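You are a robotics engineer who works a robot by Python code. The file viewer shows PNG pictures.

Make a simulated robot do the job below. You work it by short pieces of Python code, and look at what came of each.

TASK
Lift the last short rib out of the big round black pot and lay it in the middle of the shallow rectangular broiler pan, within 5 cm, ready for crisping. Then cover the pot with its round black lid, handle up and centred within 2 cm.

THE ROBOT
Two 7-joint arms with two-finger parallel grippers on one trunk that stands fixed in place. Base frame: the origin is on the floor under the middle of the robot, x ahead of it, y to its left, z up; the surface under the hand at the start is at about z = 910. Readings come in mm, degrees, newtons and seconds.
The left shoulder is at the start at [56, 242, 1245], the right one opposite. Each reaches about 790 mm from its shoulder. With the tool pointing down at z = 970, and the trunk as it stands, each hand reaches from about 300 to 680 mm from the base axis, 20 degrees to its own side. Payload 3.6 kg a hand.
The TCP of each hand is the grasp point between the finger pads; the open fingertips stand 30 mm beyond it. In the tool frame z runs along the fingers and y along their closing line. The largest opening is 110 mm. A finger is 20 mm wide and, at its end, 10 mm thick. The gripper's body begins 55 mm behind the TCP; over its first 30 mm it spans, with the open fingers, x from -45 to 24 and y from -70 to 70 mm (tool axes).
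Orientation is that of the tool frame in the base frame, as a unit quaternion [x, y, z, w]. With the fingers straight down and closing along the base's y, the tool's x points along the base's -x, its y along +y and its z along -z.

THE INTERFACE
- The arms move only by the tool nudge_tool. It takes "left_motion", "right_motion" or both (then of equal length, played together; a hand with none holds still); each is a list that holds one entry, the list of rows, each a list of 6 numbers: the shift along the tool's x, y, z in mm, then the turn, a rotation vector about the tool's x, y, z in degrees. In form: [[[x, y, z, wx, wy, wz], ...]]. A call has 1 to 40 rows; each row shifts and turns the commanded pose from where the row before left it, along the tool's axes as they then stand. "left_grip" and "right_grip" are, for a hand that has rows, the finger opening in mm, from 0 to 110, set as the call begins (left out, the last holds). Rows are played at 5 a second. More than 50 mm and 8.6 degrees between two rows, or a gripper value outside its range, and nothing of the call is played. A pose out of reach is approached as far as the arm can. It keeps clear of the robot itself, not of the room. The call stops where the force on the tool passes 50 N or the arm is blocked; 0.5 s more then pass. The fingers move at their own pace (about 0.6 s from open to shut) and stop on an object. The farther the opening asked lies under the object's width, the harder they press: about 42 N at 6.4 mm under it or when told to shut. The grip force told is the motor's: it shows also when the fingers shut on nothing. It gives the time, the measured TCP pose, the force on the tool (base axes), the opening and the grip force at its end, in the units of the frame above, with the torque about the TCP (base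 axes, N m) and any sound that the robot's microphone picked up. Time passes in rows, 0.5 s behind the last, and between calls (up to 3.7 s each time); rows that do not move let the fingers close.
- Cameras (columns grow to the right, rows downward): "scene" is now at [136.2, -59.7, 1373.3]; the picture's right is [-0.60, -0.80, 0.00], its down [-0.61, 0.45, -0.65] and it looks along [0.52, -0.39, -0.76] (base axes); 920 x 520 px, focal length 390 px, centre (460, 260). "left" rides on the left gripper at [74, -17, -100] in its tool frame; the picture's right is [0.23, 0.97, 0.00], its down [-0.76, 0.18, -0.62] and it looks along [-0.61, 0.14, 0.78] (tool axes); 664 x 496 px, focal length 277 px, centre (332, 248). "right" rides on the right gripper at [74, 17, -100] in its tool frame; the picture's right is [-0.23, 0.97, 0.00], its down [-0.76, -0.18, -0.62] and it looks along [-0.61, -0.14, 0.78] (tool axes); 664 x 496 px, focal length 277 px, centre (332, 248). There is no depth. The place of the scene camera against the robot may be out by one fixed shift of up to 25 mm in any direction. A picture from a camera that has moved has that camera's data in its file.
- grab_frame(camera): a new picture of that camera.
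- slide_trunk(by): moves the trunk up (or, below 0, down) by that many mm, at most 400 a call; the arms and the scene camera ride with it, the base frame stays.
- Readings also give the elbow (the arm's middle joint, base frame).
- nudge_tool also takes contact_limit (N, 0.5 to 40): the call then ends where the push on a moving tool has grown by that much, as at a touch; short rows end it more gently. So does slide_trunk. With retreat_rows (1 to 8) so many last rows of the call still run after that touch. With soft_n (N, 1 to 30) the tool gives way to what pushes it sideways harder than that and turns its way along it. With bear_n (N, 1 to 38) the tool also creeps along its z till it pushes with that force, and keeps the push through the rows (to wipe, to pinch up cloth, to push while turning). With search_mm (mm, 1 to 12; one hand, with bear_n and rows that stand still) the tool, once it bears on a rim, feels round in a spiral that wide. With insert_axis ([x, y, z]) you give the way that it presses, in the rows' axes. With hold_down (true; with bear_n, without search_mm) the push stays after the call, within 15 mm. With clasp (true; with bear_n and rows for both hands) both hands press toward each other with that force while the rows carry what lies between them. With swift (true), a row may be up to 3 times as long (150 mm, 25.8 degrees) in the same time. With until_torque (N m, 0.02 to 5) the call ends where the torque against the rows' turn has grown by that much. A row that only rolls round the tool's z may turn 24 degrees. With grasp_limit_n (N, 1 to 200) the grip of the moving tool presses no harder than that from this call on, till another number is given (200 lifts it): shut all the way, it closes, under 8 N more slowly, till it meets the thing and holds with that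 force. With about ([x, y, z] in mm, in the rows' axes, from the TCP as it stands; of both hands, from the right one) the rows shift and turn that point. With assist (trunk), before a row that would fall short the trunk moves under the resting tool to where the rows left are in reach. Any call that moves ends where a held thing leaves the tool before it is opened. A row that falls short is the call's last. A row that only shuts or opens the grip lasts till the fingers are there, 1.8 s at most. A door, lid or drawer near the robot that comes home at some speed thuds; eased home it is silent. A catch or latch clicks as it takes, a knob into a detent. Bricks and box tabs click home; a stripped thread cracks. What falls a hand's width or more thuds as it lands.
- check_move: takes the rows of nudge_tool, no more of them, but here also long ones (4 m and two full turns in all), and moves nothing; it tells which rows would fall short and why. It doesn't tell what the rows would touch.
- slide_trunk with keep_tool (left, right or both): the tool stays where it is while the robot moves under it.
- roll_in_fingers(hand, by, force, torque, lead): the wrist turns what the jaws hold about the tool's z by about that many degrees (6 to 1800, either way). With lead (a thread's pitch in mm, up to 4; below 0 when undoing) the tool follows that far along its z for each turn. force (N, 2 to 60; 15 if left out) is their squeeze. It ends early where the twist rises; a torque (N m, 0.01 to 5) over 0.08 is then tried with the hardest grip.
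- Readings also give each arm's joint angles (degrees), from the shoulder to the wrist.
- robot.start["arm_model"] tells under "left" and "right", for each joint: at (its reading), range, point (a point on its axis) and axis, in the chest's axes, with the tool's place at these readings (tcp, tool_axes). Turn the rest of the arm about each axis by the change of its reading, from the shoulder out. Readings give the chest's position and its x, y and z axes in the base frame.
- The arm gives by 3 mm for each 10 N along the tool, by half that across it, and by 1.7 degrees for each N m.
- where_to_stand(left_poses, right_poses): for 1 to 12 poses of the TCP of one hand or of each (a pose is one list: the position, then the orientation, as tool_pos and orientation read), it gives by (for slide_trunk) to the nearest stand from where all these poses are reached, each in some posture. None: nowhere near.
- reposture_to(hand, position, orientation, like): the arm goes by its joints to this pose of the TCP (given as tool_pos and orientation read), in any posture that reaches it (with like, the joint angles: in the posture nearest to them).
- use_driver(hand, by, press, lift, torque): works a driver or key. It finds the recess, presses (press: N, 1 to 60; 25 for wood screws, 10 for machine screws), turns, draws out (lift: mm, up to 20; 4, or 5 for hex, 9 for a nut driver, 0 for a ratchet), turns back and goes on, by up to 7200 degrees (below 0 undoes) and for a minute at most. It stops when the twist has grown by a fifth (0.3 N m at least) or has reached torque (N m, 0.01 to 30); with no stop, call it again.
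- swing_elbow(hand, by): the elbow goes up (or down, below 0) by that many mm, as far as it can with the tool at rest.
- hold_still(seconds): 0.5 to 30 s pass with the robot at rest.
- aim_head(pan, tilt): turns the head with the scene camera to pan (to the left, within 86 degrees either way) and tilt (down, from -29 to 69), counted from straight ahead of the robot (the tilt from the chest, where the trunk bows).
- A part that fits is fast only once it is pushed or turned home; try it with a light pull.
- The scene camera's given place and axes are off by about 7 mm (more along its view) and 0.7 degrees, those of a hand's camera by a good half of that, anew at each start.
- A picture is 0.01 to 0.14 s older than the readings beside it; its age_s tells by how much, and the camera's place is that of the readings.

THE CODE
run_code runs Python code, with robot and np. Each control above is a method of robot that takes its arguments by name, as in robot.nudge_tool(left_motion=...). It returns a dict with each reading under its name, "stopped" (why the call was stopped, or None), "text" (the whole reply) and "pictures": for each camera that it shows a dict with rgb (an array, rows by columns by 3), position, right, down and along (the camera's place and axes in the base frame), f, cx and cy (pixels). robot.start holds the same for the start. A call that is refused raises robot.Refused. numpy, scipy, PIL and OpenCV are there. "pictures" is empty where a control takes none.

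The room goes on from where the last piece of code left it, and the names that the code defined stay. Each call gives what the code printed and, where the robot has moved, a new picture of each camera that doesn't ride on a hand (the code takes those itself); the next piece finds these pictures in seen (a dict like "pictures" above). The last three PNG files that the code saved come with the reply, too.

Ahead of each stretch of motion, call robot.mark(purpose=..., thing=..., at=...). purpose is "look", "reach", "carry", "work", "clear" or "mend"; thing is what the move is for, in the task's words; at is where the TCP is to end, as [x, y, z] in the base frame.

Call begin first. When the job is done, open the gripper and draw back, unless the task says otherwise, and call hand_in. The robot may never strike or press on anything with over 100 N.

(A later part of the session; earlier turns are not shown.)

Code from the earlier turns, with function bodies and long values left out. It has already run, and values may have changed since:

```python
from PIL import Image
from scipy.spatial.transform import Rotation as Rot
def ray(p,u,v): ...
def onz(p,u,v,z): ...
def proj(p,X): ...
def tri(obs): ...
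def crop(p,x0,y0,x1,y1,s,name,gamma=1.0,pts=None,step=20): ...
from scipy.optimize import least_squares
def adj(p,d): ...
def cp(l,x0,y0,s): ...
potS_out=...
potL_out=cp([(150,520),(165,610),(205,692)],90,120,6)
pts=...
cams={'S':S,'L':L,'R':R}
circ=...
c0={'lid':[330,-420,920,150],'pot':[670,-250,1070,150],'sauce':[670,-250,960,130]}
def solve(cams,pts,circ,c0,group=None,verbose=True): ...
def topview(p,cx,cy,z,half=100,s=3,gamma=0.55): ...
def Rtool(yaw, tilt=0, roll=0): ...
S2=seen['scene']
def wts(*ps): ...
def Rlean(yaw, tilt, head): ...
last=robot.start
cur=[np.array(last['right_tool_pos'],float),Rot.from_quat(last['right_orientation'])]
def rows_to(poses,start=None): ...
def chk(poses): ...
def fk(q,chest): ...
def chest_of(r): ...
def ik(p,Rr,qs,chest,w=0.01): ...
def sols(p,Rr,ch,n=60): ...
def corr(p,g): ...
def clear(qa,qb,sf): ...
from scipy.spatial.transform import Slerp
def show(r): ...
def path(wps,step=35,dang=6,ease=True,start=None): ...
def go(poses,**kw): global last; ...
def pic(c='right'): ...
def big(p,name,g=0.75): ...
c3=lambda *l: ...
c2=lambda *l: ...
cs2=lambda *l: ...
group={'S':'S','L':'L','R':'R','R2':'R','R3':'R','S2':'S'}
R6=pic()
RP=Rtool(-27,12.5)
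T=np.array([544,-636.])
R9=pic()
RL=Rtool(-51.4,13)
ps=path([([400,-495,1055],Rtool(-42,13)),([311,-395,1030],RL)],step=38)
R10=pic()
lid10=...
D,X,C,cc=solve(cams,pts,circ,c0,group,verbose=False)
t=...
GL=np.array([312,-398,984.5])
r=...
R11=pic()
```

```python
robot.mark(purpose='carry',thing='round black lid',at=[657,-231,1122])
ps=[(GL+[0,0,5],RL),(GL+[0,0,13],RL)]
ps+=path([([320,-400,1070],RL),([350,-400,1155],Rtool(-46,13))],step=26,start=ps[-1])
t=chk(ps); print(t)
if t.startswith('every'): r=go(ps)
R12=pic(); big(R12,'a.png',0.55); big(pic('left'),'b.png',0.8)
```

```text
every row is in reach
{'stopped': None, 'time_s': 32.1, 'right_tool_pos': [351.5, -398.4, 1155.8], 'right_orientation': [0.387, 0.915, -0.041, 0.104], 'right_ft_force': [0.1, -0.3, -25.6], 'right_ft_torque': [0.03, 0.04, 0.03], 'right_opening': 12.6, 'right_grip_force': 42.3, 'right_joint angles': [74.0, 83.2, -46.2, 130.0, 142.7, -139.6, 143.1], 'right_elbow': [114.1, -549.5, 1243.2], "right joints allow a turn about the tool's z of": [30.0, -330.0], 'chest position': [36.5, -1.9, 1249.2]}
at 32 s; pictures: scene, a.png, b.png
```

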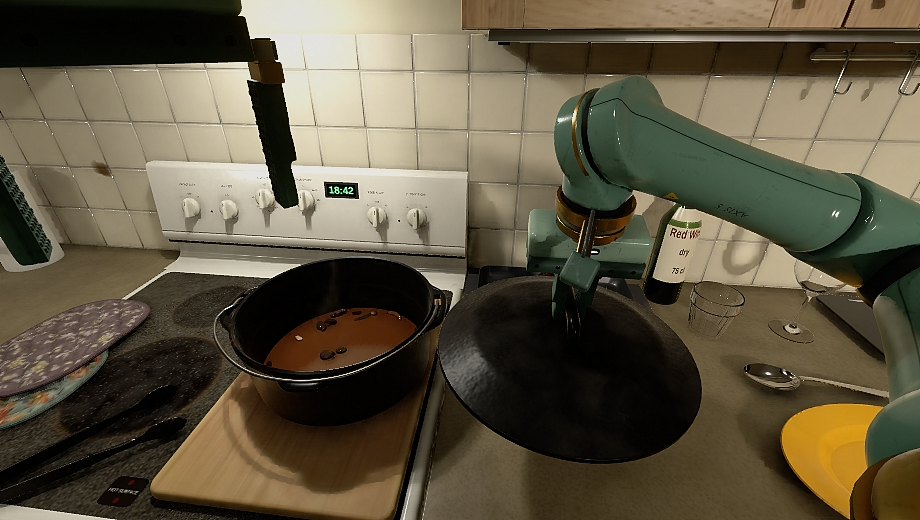

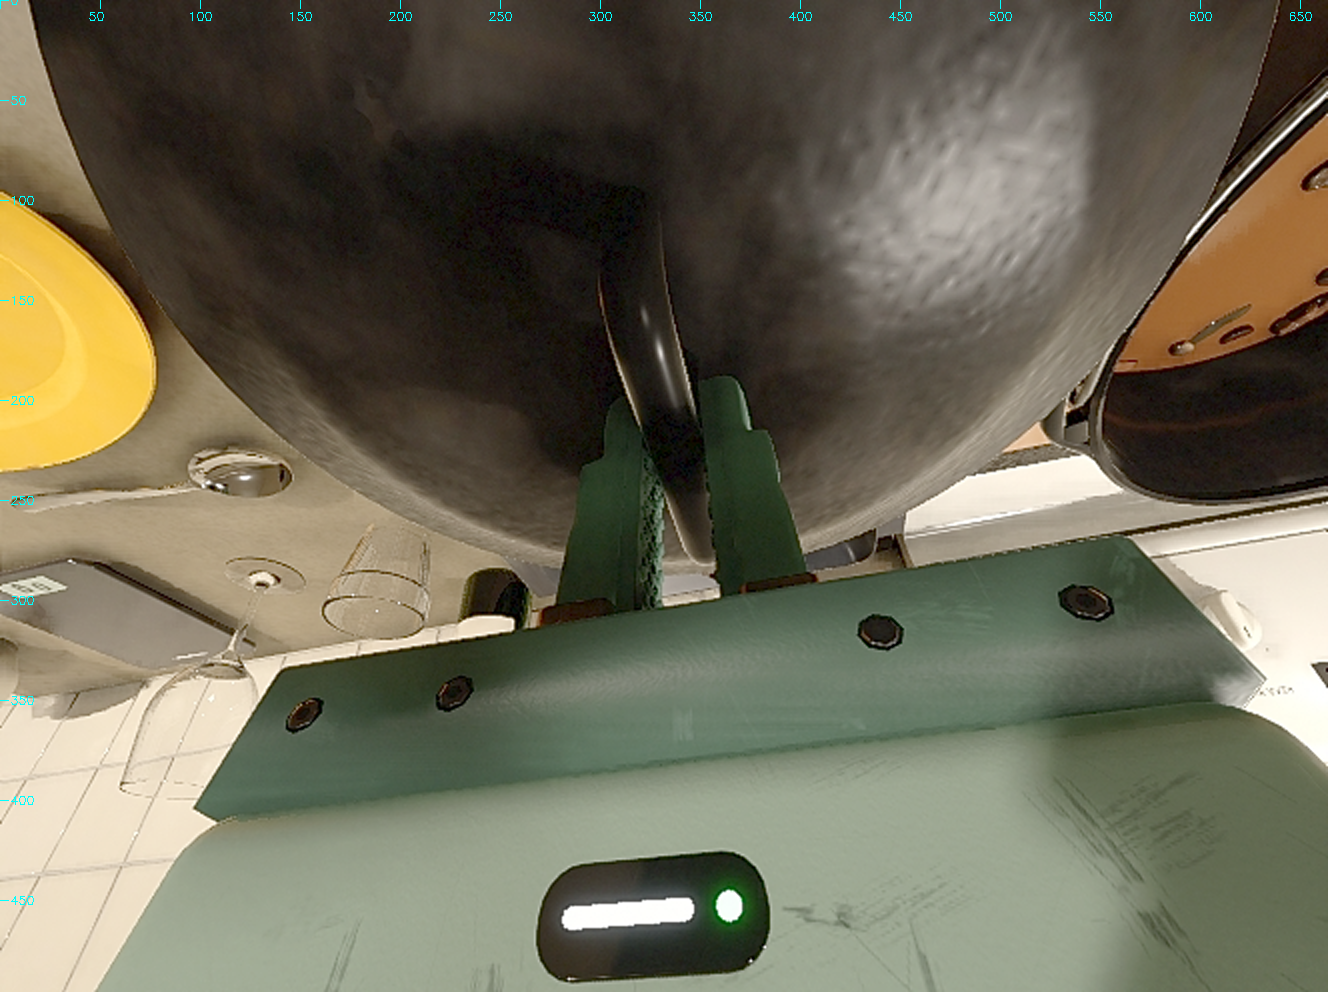

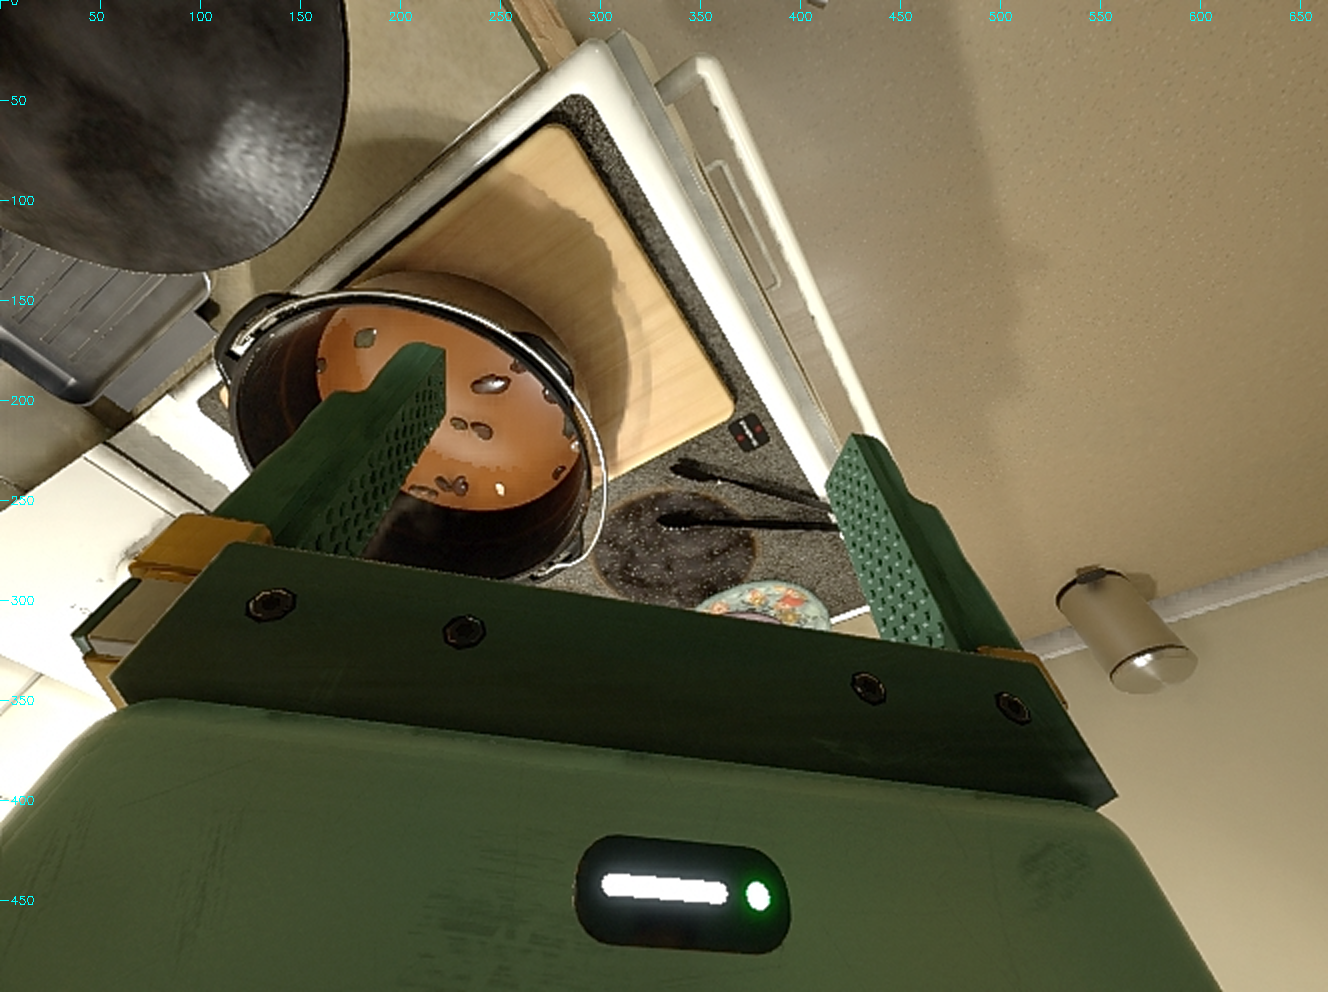

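```python
def fitlid(obs,x0,Rr=152.5):
    def res(x):
        n=np.array([x[3],x[4],1]);n/=np.linalg.norm(n);o_=[]
        for p,l in obs:
            for u,v in l:
                o,dd=ray(p,u,v); q=o+dd*((x[:3]-o)@n)/(dd@n); o_.append(np.linalg.norm(q-x[:3])-Rr)
        return o_
    s=least_squares(res,[*x0,0,0],loss='soft_l1'); return s.x[:3],np.degrees(s.x[3:]),np.std(s.fun).round(2)
Ls=corr(pic('left'),'L'); Ss=corr(pic('scene'),'S')
l12=cp([(35,0),(55,95),(110,225),(160,315),(240,408),(350,488),(480,548),(900,522),(1030,425),(1130,325),(1215,190),(1260,75),(1278,5)],0,0,2)
ll=cp([(345,10),(348,80),(325,175),(285,235),(230,266),(160,273),(80,260),(0,229)],0,0,2)
ls=[(439,345),(450,385),(490,428),(550,457),(610,463),(670,446),(697,415),(700,385),(685,347),(655,315),(500,279),(460,298)]
c,tl,sd=fitlid([(corr(R12,'R'),l12),(Ls,ll),(Ss,ls)],[352,-399,1083]); print(c,tl,sd,c-np.array(last['right_tool_pos']))
RQ=Rtool(-18,13); Q=np.array([657.5,-231.])
ps=path([([520,-305,1157],Rtool(-31,13)),([*Q,1148],RQ)],step=28)
t=chk(ps+[([*Q,1110],RQ)]); print(t)
if t.startswith('every') and np.abs(tl).max()<3 and c[2]>1075:
    r=go(ps)
    R13=pic(); big(R13,'a.png',0.55); L13=pic('left'); crop(L13,60,110,330,310,5,'b.png',0.6); S13=pic('scene'); crop(S13,200,200,470,440,5,'c.png',0.5)
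```

```text
[ 357.8 -399.6 1084.3] [-1.8  0.7] 1.4 [  6.3  -1.2 -71.5]
every row is in reach
{'stopped': None, 'time_s': 35.6, 'right_tool_pos': [659.0, -230.7, 1147.3], 'right_orientation': [0.159, 0.981, -0.018, 0.107], 'right_ft_force': [-1.0, 0.6, -25.1], 'right_ft_torque': [-0.02, 0.06, 0.02], 'right_opening': 12.6, 'right_grip_force': 42.3, 'right_joint angles': [90.4, 17.1, -52.8, 50.4, 100.0, -130.6, 88.6], 'right_elbow': [360.2, -312.6, 1231.7], "right joints allow a turn about the tool's z of": [80.0, -260.0], 'chest position': [40.0, -1.1, 1246.3]}
at 36 s; pictures: scene, a.png, b.png, c.png
```

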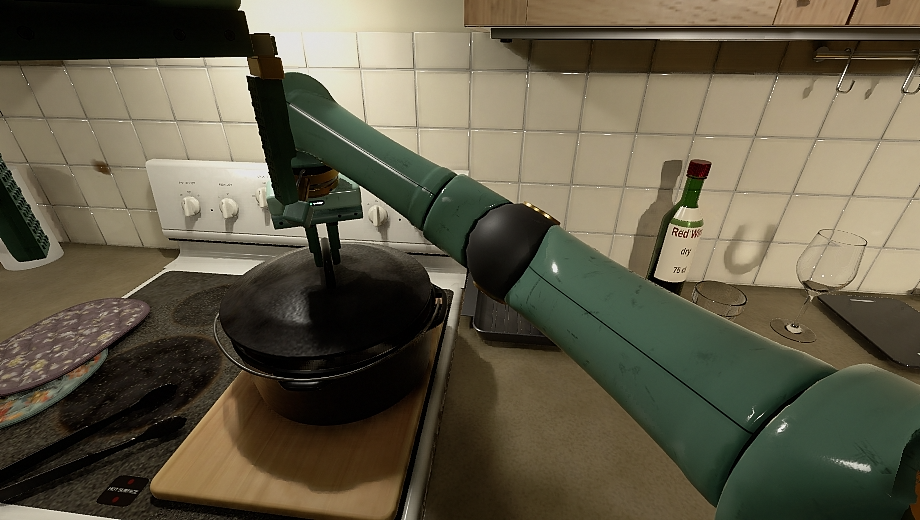

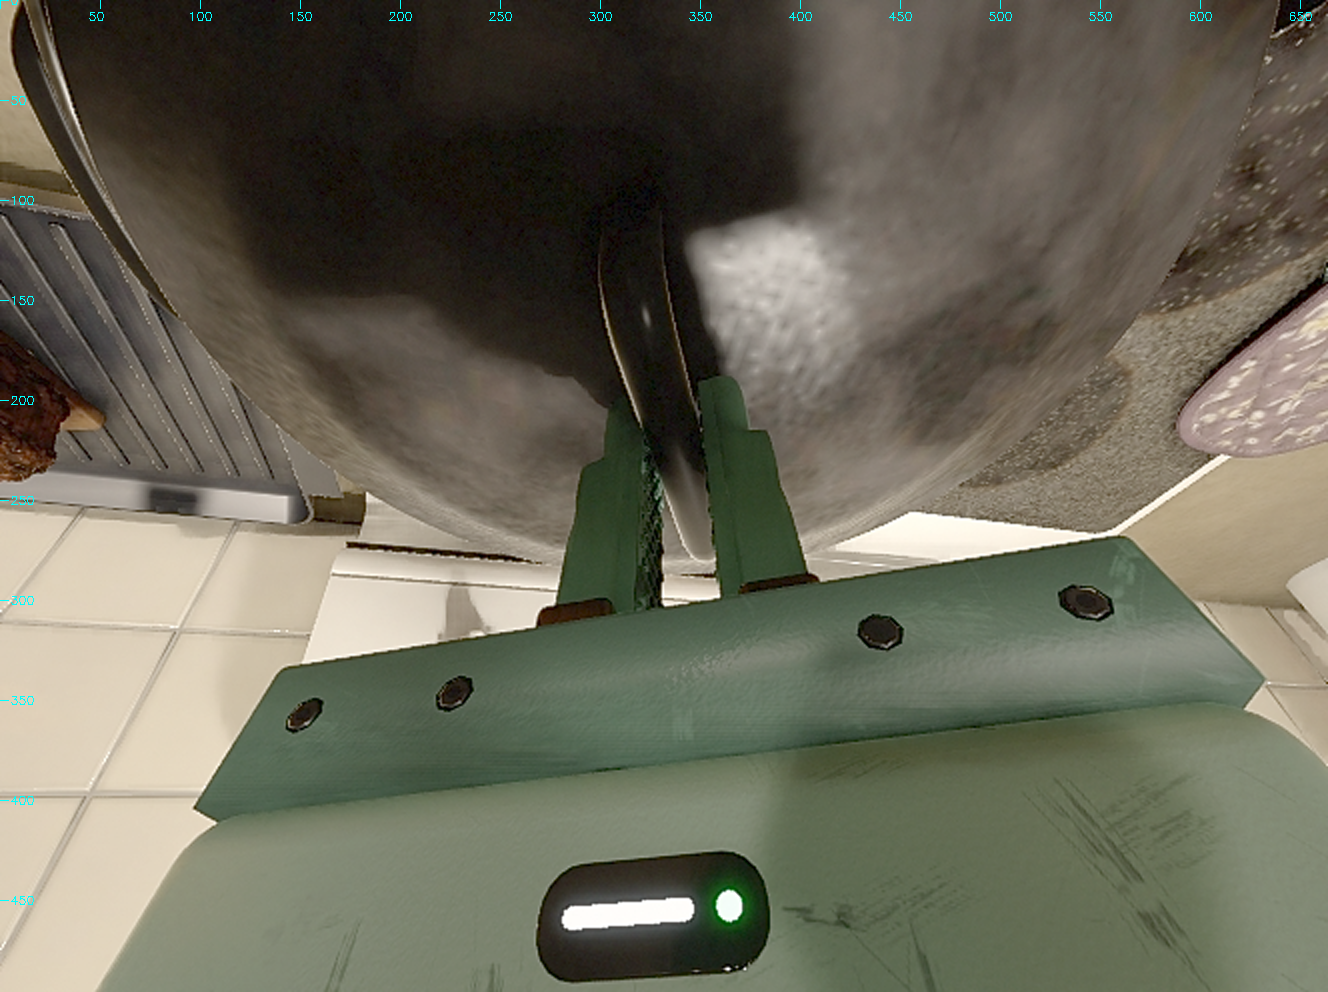

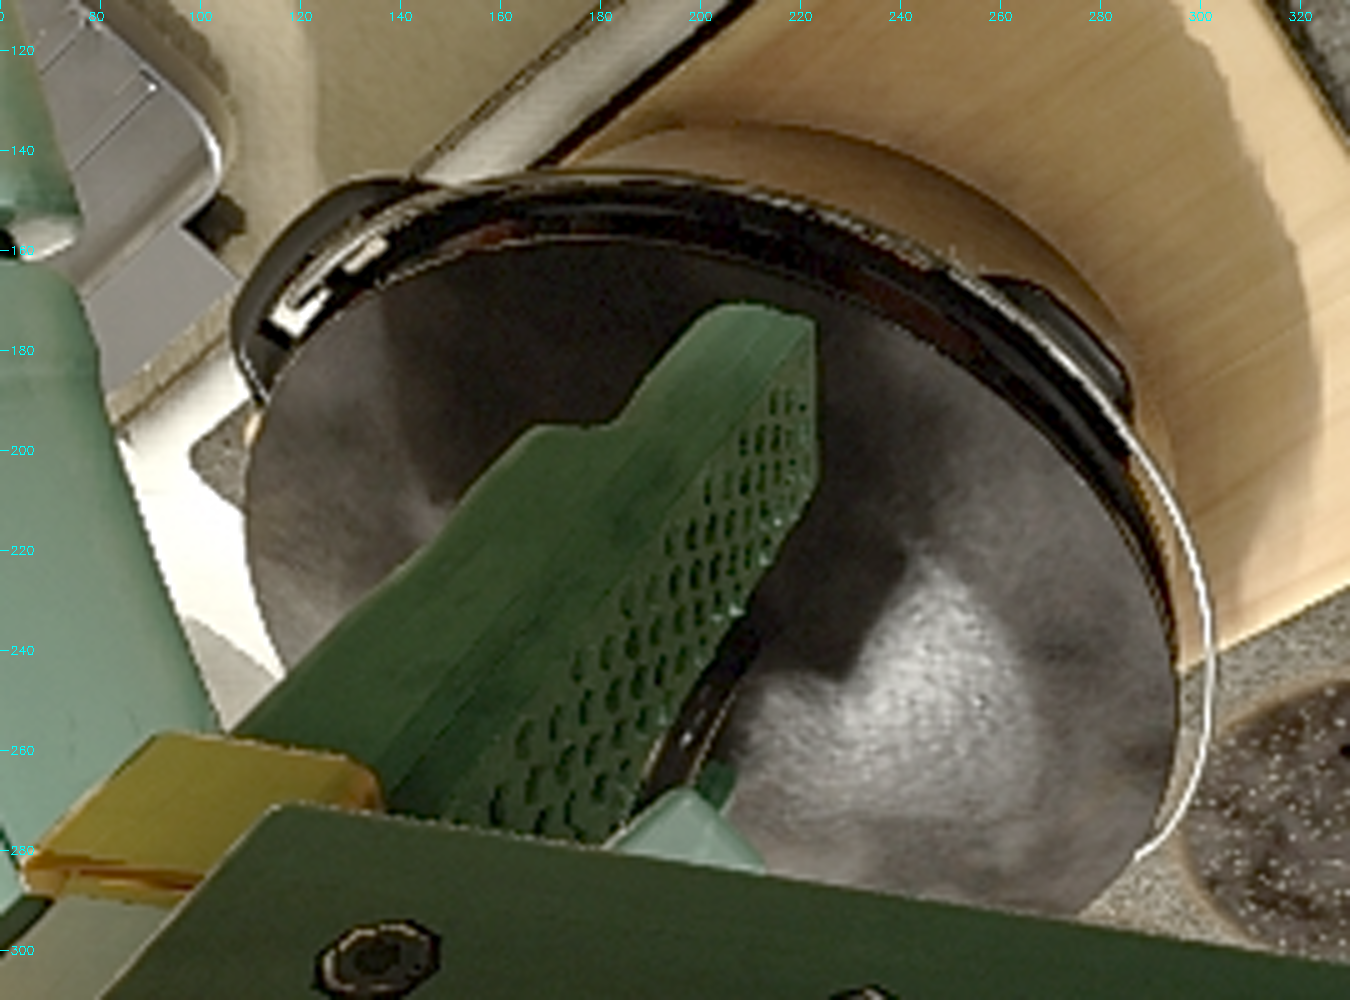

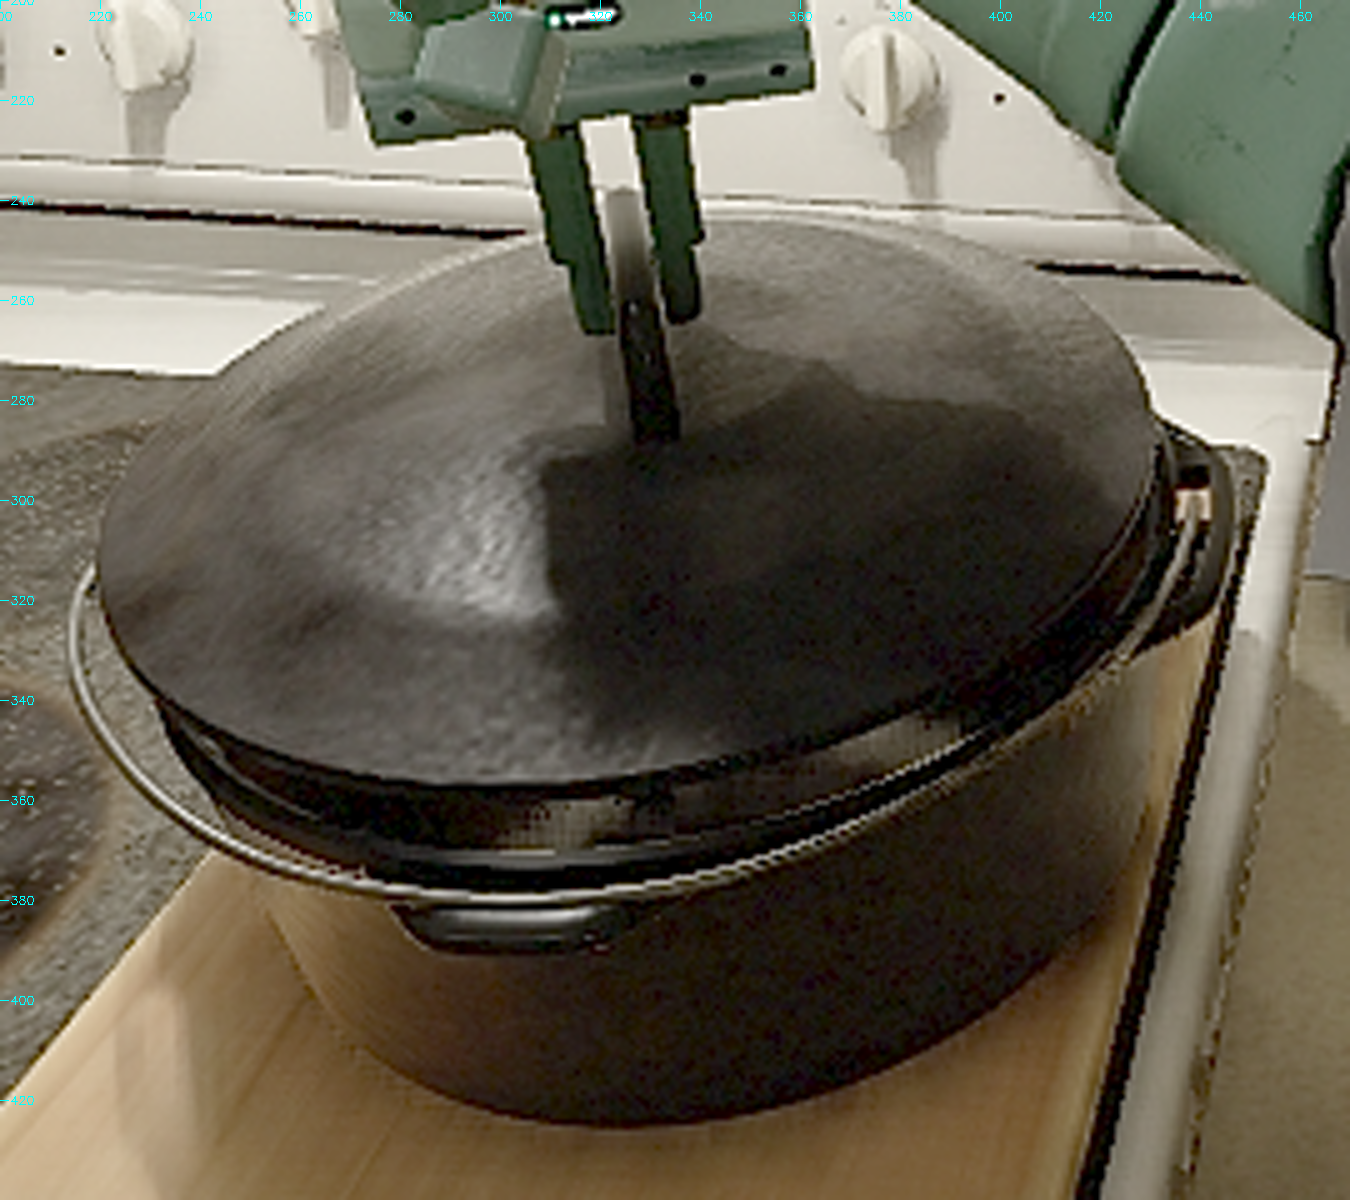

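```python
ll=cp([(278,665),(250,570),(246,480),(268,400),(330,320),(420,268),(520,243),(620,240),(740,258),(850,298),(950,360),(1050,440),(1125,535),(1168,630),(1178,720),(1160,815),(1110,885)],60,110,5)
ls=cp([(100,560),(108,620),(150,685),(240,745),(370,780),(520,790),(680,775),(830,738),(960,680),(1075,600),(1140,500),(1153,430),(1120,345),(1040,270),(130,470),(215,375)],200,200,5)
Lc,Sc,Rc=corr(L13,'L'),corr(S13,'S'),corr(R13,'R')
for obs in ([(Rc,l12),(Lc,ll),(Sc,ls)],[(Lc,ll),(Sc,ls)],[(Lc,ll)],[(Sc,ls)]):
    print(fitlid(obs,[660,-231,1075]))
print('pot',fitlid([(cc['S'],potS_out),(cc['L'],potL_out)],[660,-231,1049],151))
th=np.radians(np.arange(0,360,4))
ring=lambda c,r: np.stack([c[0]+r*np.cos(th),c[1]+r*np.sin(th),np.full(len(th),c[2])],1)
c,tl,sd=fitlid([(Lc,ll),(Sc,ls)],[660,-231,1075])
crop(L13,60,110,330,310,5,'a.png',0.6,pts=np.vstack([proj(Lc,ring(C['pot'],150.5)),proj(Lc,ring([*C['pot'][:2],1074],152.5))]))
crop(S13,200,200,470,440,5,'b.png',0.5,pts=np.vstack([proj(Sc,ring(C['pot'],150.5)),proj(Sc,ring([*C['pot'][:2],1074],152.5))]))
crop(S2,200,200,470,440,5,'c.png',0.5,pts=proj(cc['S2'],ring(C['pot'],150.5)))
```

```text
(array([ 664.8, -228.4, 1073.7]), array([-1.2, -0.6]), np.float64(1.66))
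(array([ 666.1, -228.4, 1071.8]), array([-1.2, -1.3]), np.float64(0.97))
(array([ 666. , -227.7, 1072.9]), array([-2. , -1.3]), np.float64(0.56))
(array([ 668.5, -229.9, 1070.6]), array([-1.6, -1.1]), np.float64(0.71))
pot (array([ 664.6, -230.2, 1049.5]), array([ 1.6, -0.1]), np.float64(0.85))
at 36 s; pictures: a.png, b.png, c.png
```

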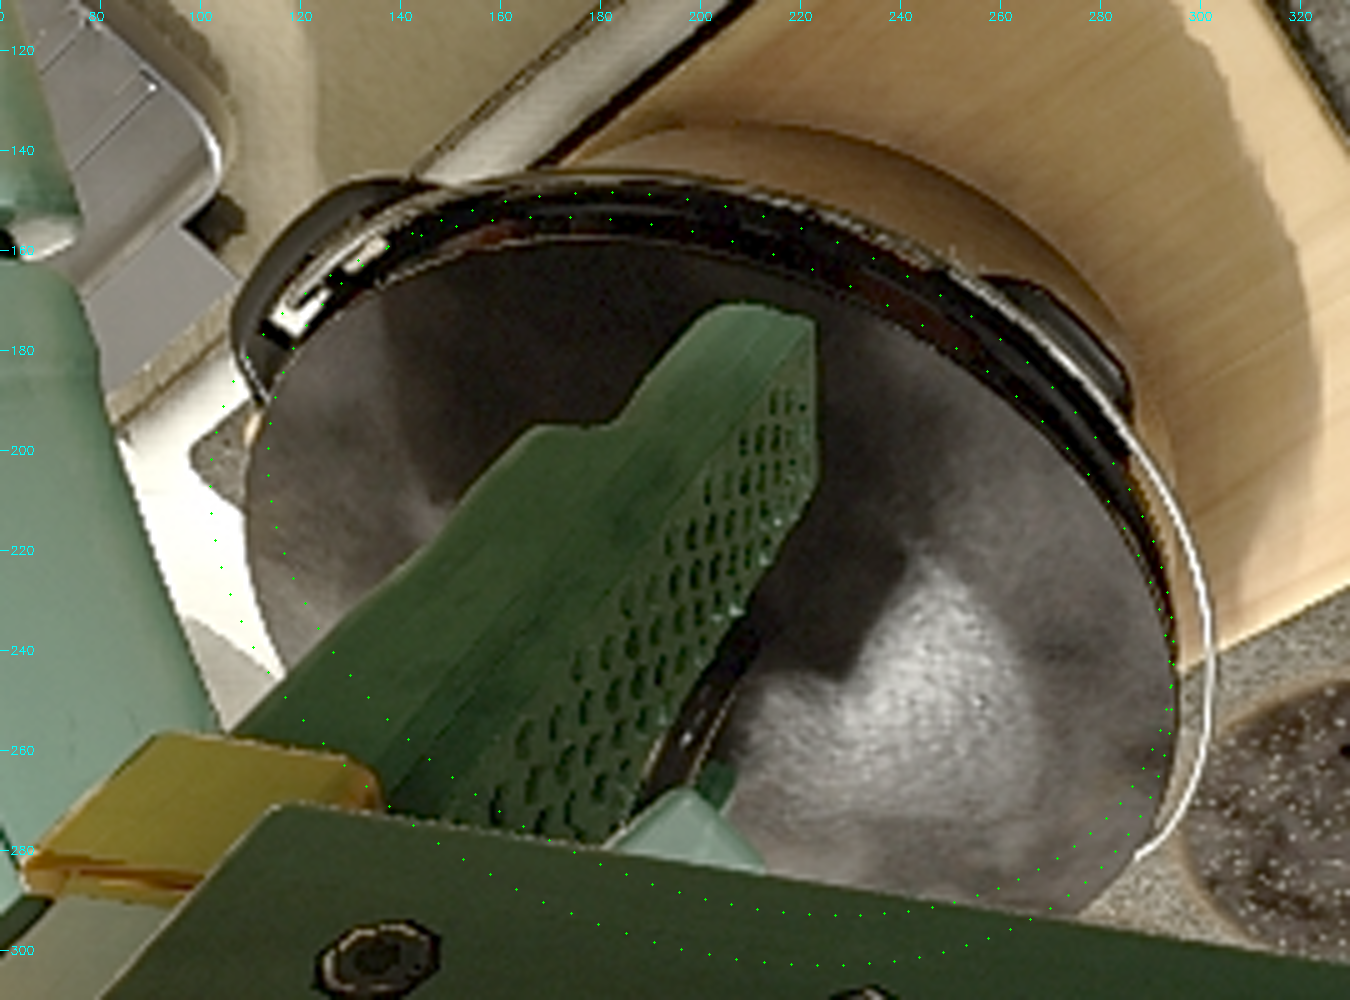

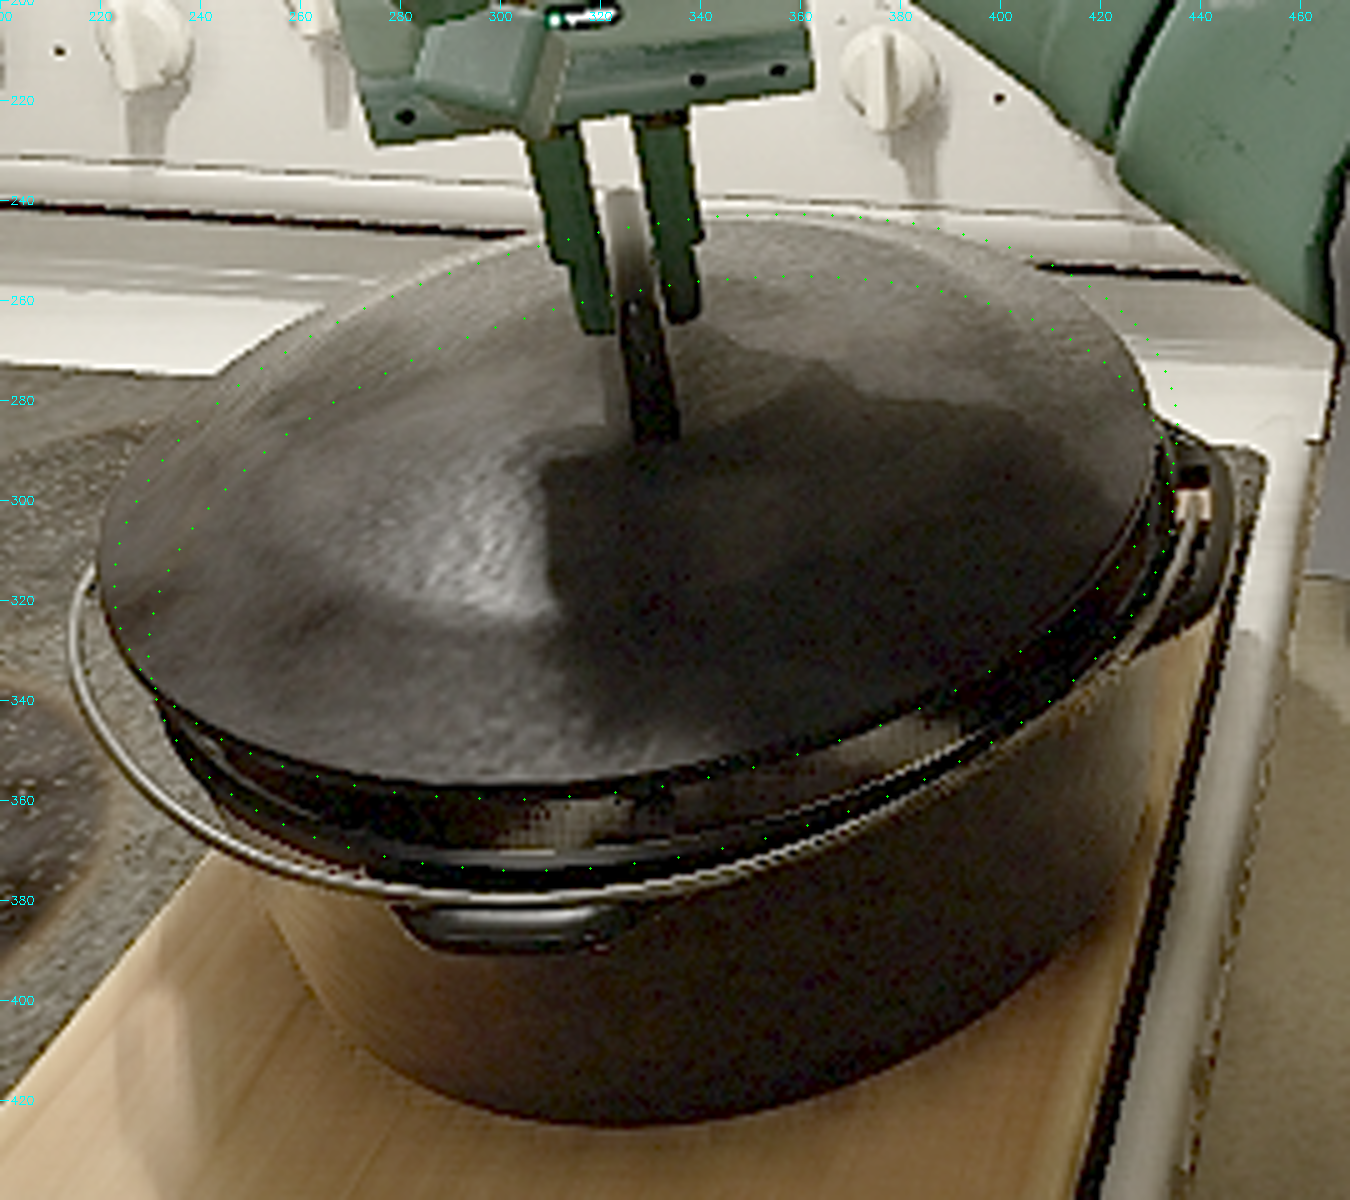

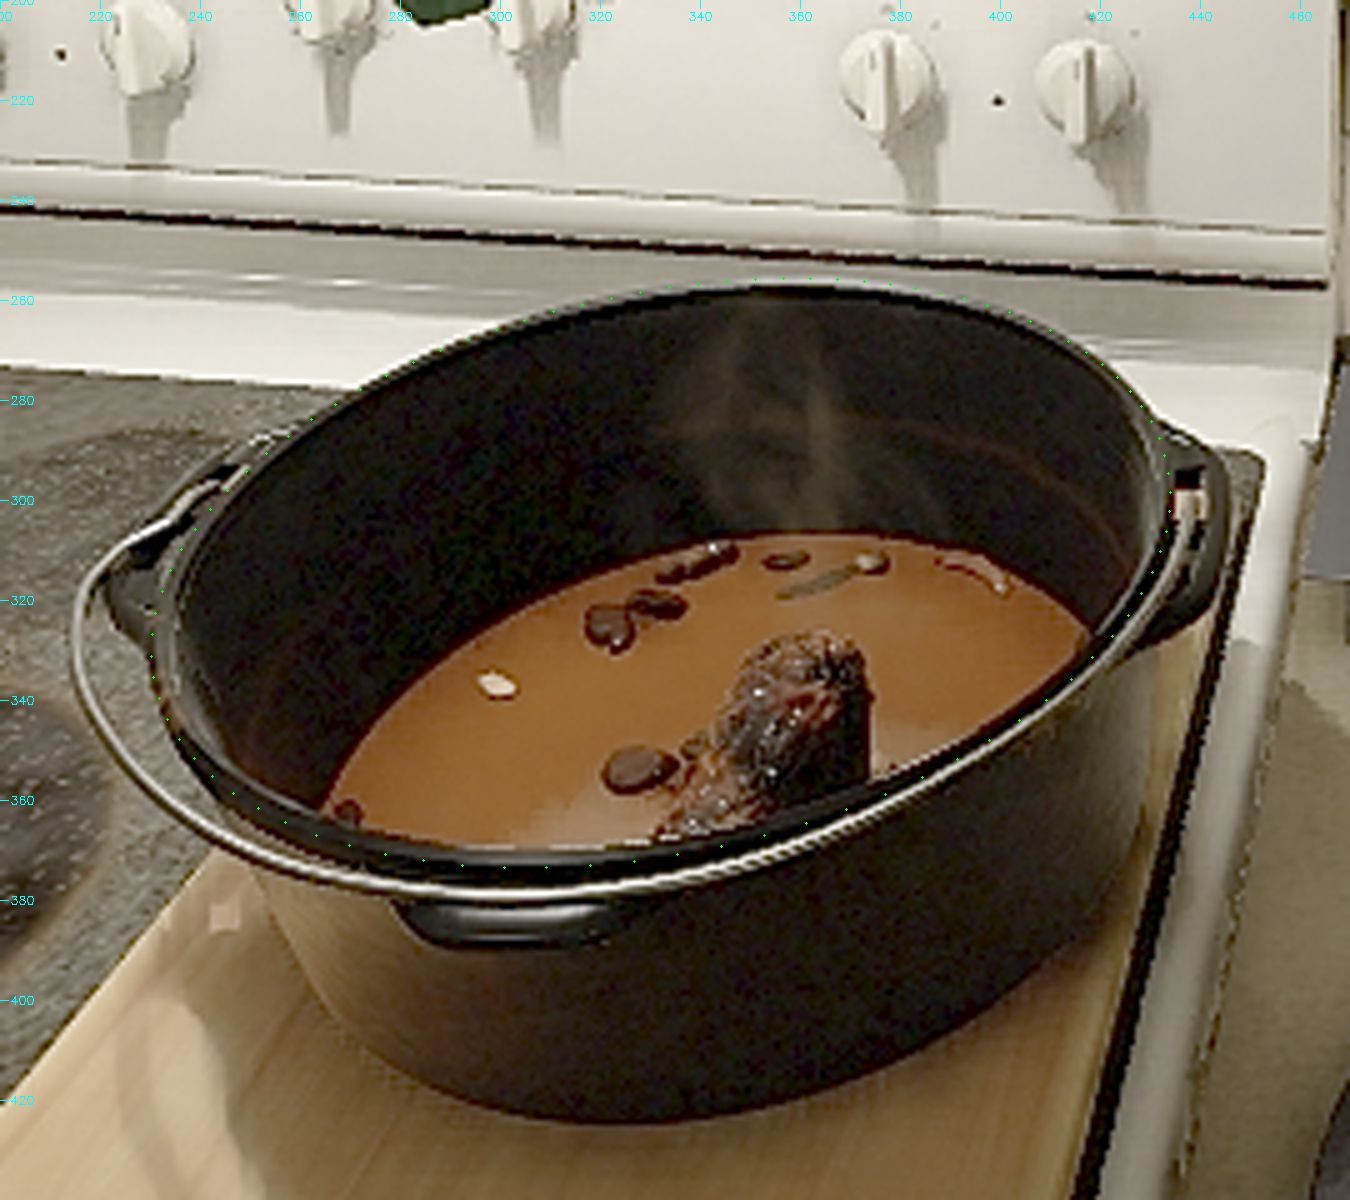

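```python
RQ2=Rot.from_rotvec(np.radians([-0.8,1.1,0]))*RQ; Q2=Q+[-4.7,-2.0]
ps=[([*(Q+Q2)/2,1143],Slerp([0,1],Rot.concatenate([RQ,RQ2]))(0.5))]+[([*Q2,z],RQ2) for z in (1138,1134,1131,1128,1125,1122,1119,1116,1113,1110)]
r=go(ps,contact_limit=22)
R14=pic(); big(R14,'a.png',0.55); L14=pic('left'); S14=pic('scene')
crop(L14,60,110,330,310,5,'b.png',0.6,pts=proj(corr(L14,'L'),ring([*C['pot'][:2],1051],152.5))); crop(S14,200,200,470,440,5,'c.png',0.5,pts=proj(corr(S14,'S'),ring([*C['pot'][:2],1051],152.5)))
```

```text
resync
time_s: 38.2
left_tool_pos: [408.3, -74.8, 1343.2]
left_orientation: [-0.002, 1.0, 0.001, -0.002]
left_ft_force: [-0.1, 0.9, 0.6]
left_ft_torque: [-0.04, -0.02, 0.0]
left_opening: 110.0
left_grip_force: 0.2
left_joint angles: [140.0, -7.1, -98.3, 58.4, -90.4, 127.2, -158.1]
left_elbow: [274.8, 176.7, 1454.3]
right_tool_pos: [652.5, -234.4, 1126.2]
right_orientation: [0.157, 0.982, -0.028, 0.1]
right_ft_force: [1.3, 0.0, -22.2]
right_ft_torque: [-0.02, -0.06, -0.03]
right_opening: 12.6
right_grip_force: 42.1
right_joint angles: [88.2, 18.0, -53.6, 52.4, 99.4, -130.2, 89.0]
right_elbow: [361.5, -315.1, 1223.4]
right joints allow a turn about the tool's z of: [80.0, -260.0]
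trunk travel left (down, up): [-360.0, 403.0]
chest position: [38.3, -2.3, 1246.0]
chest axes: [[0.9948, 0.0002, -0.1017], [-0.0001, 1.0, 0.0009], [0.1017, -0.0009, 0.9948]]
head pan, tilt: [-38.1, 29.1]
stopped in row 10 (right hand): the force on the tool changed by as much as was asked; the commanded pose now lies on the row's line, as far along as the tool got
{'stopped': "stopped in row 10 (right hand): the force on the tool changed by as much as was asked; the commanded pose now lies on the row's line, as far along as the tool got", 'time_s': 38.2, 'right_tool_pos': [652.5, -234.4, 1126.2], 'right_orientation': [0.157, 0.982, -0.028, 0.1], 'right_ft_force': [1.3, 0.0, -22.2], 'right_ft_torque': [-0.02, -0.06, -0.03], 'right_opening': 12.6, 'right_grip_force': 42.1, 'right_joint angles': [88.2, 18.0, -53.6, 52.4, 99.4, -130.2, 89.0], 'right_elbow': [361.5, -315.1, 1223.4], "right joints allow a turn about the tool's z of": [80.0, -260.0], 'chest position': [38.3, -2.3, 1246.0]}
at 38 s; pictures: scene, a.png, b.png, c.png
```

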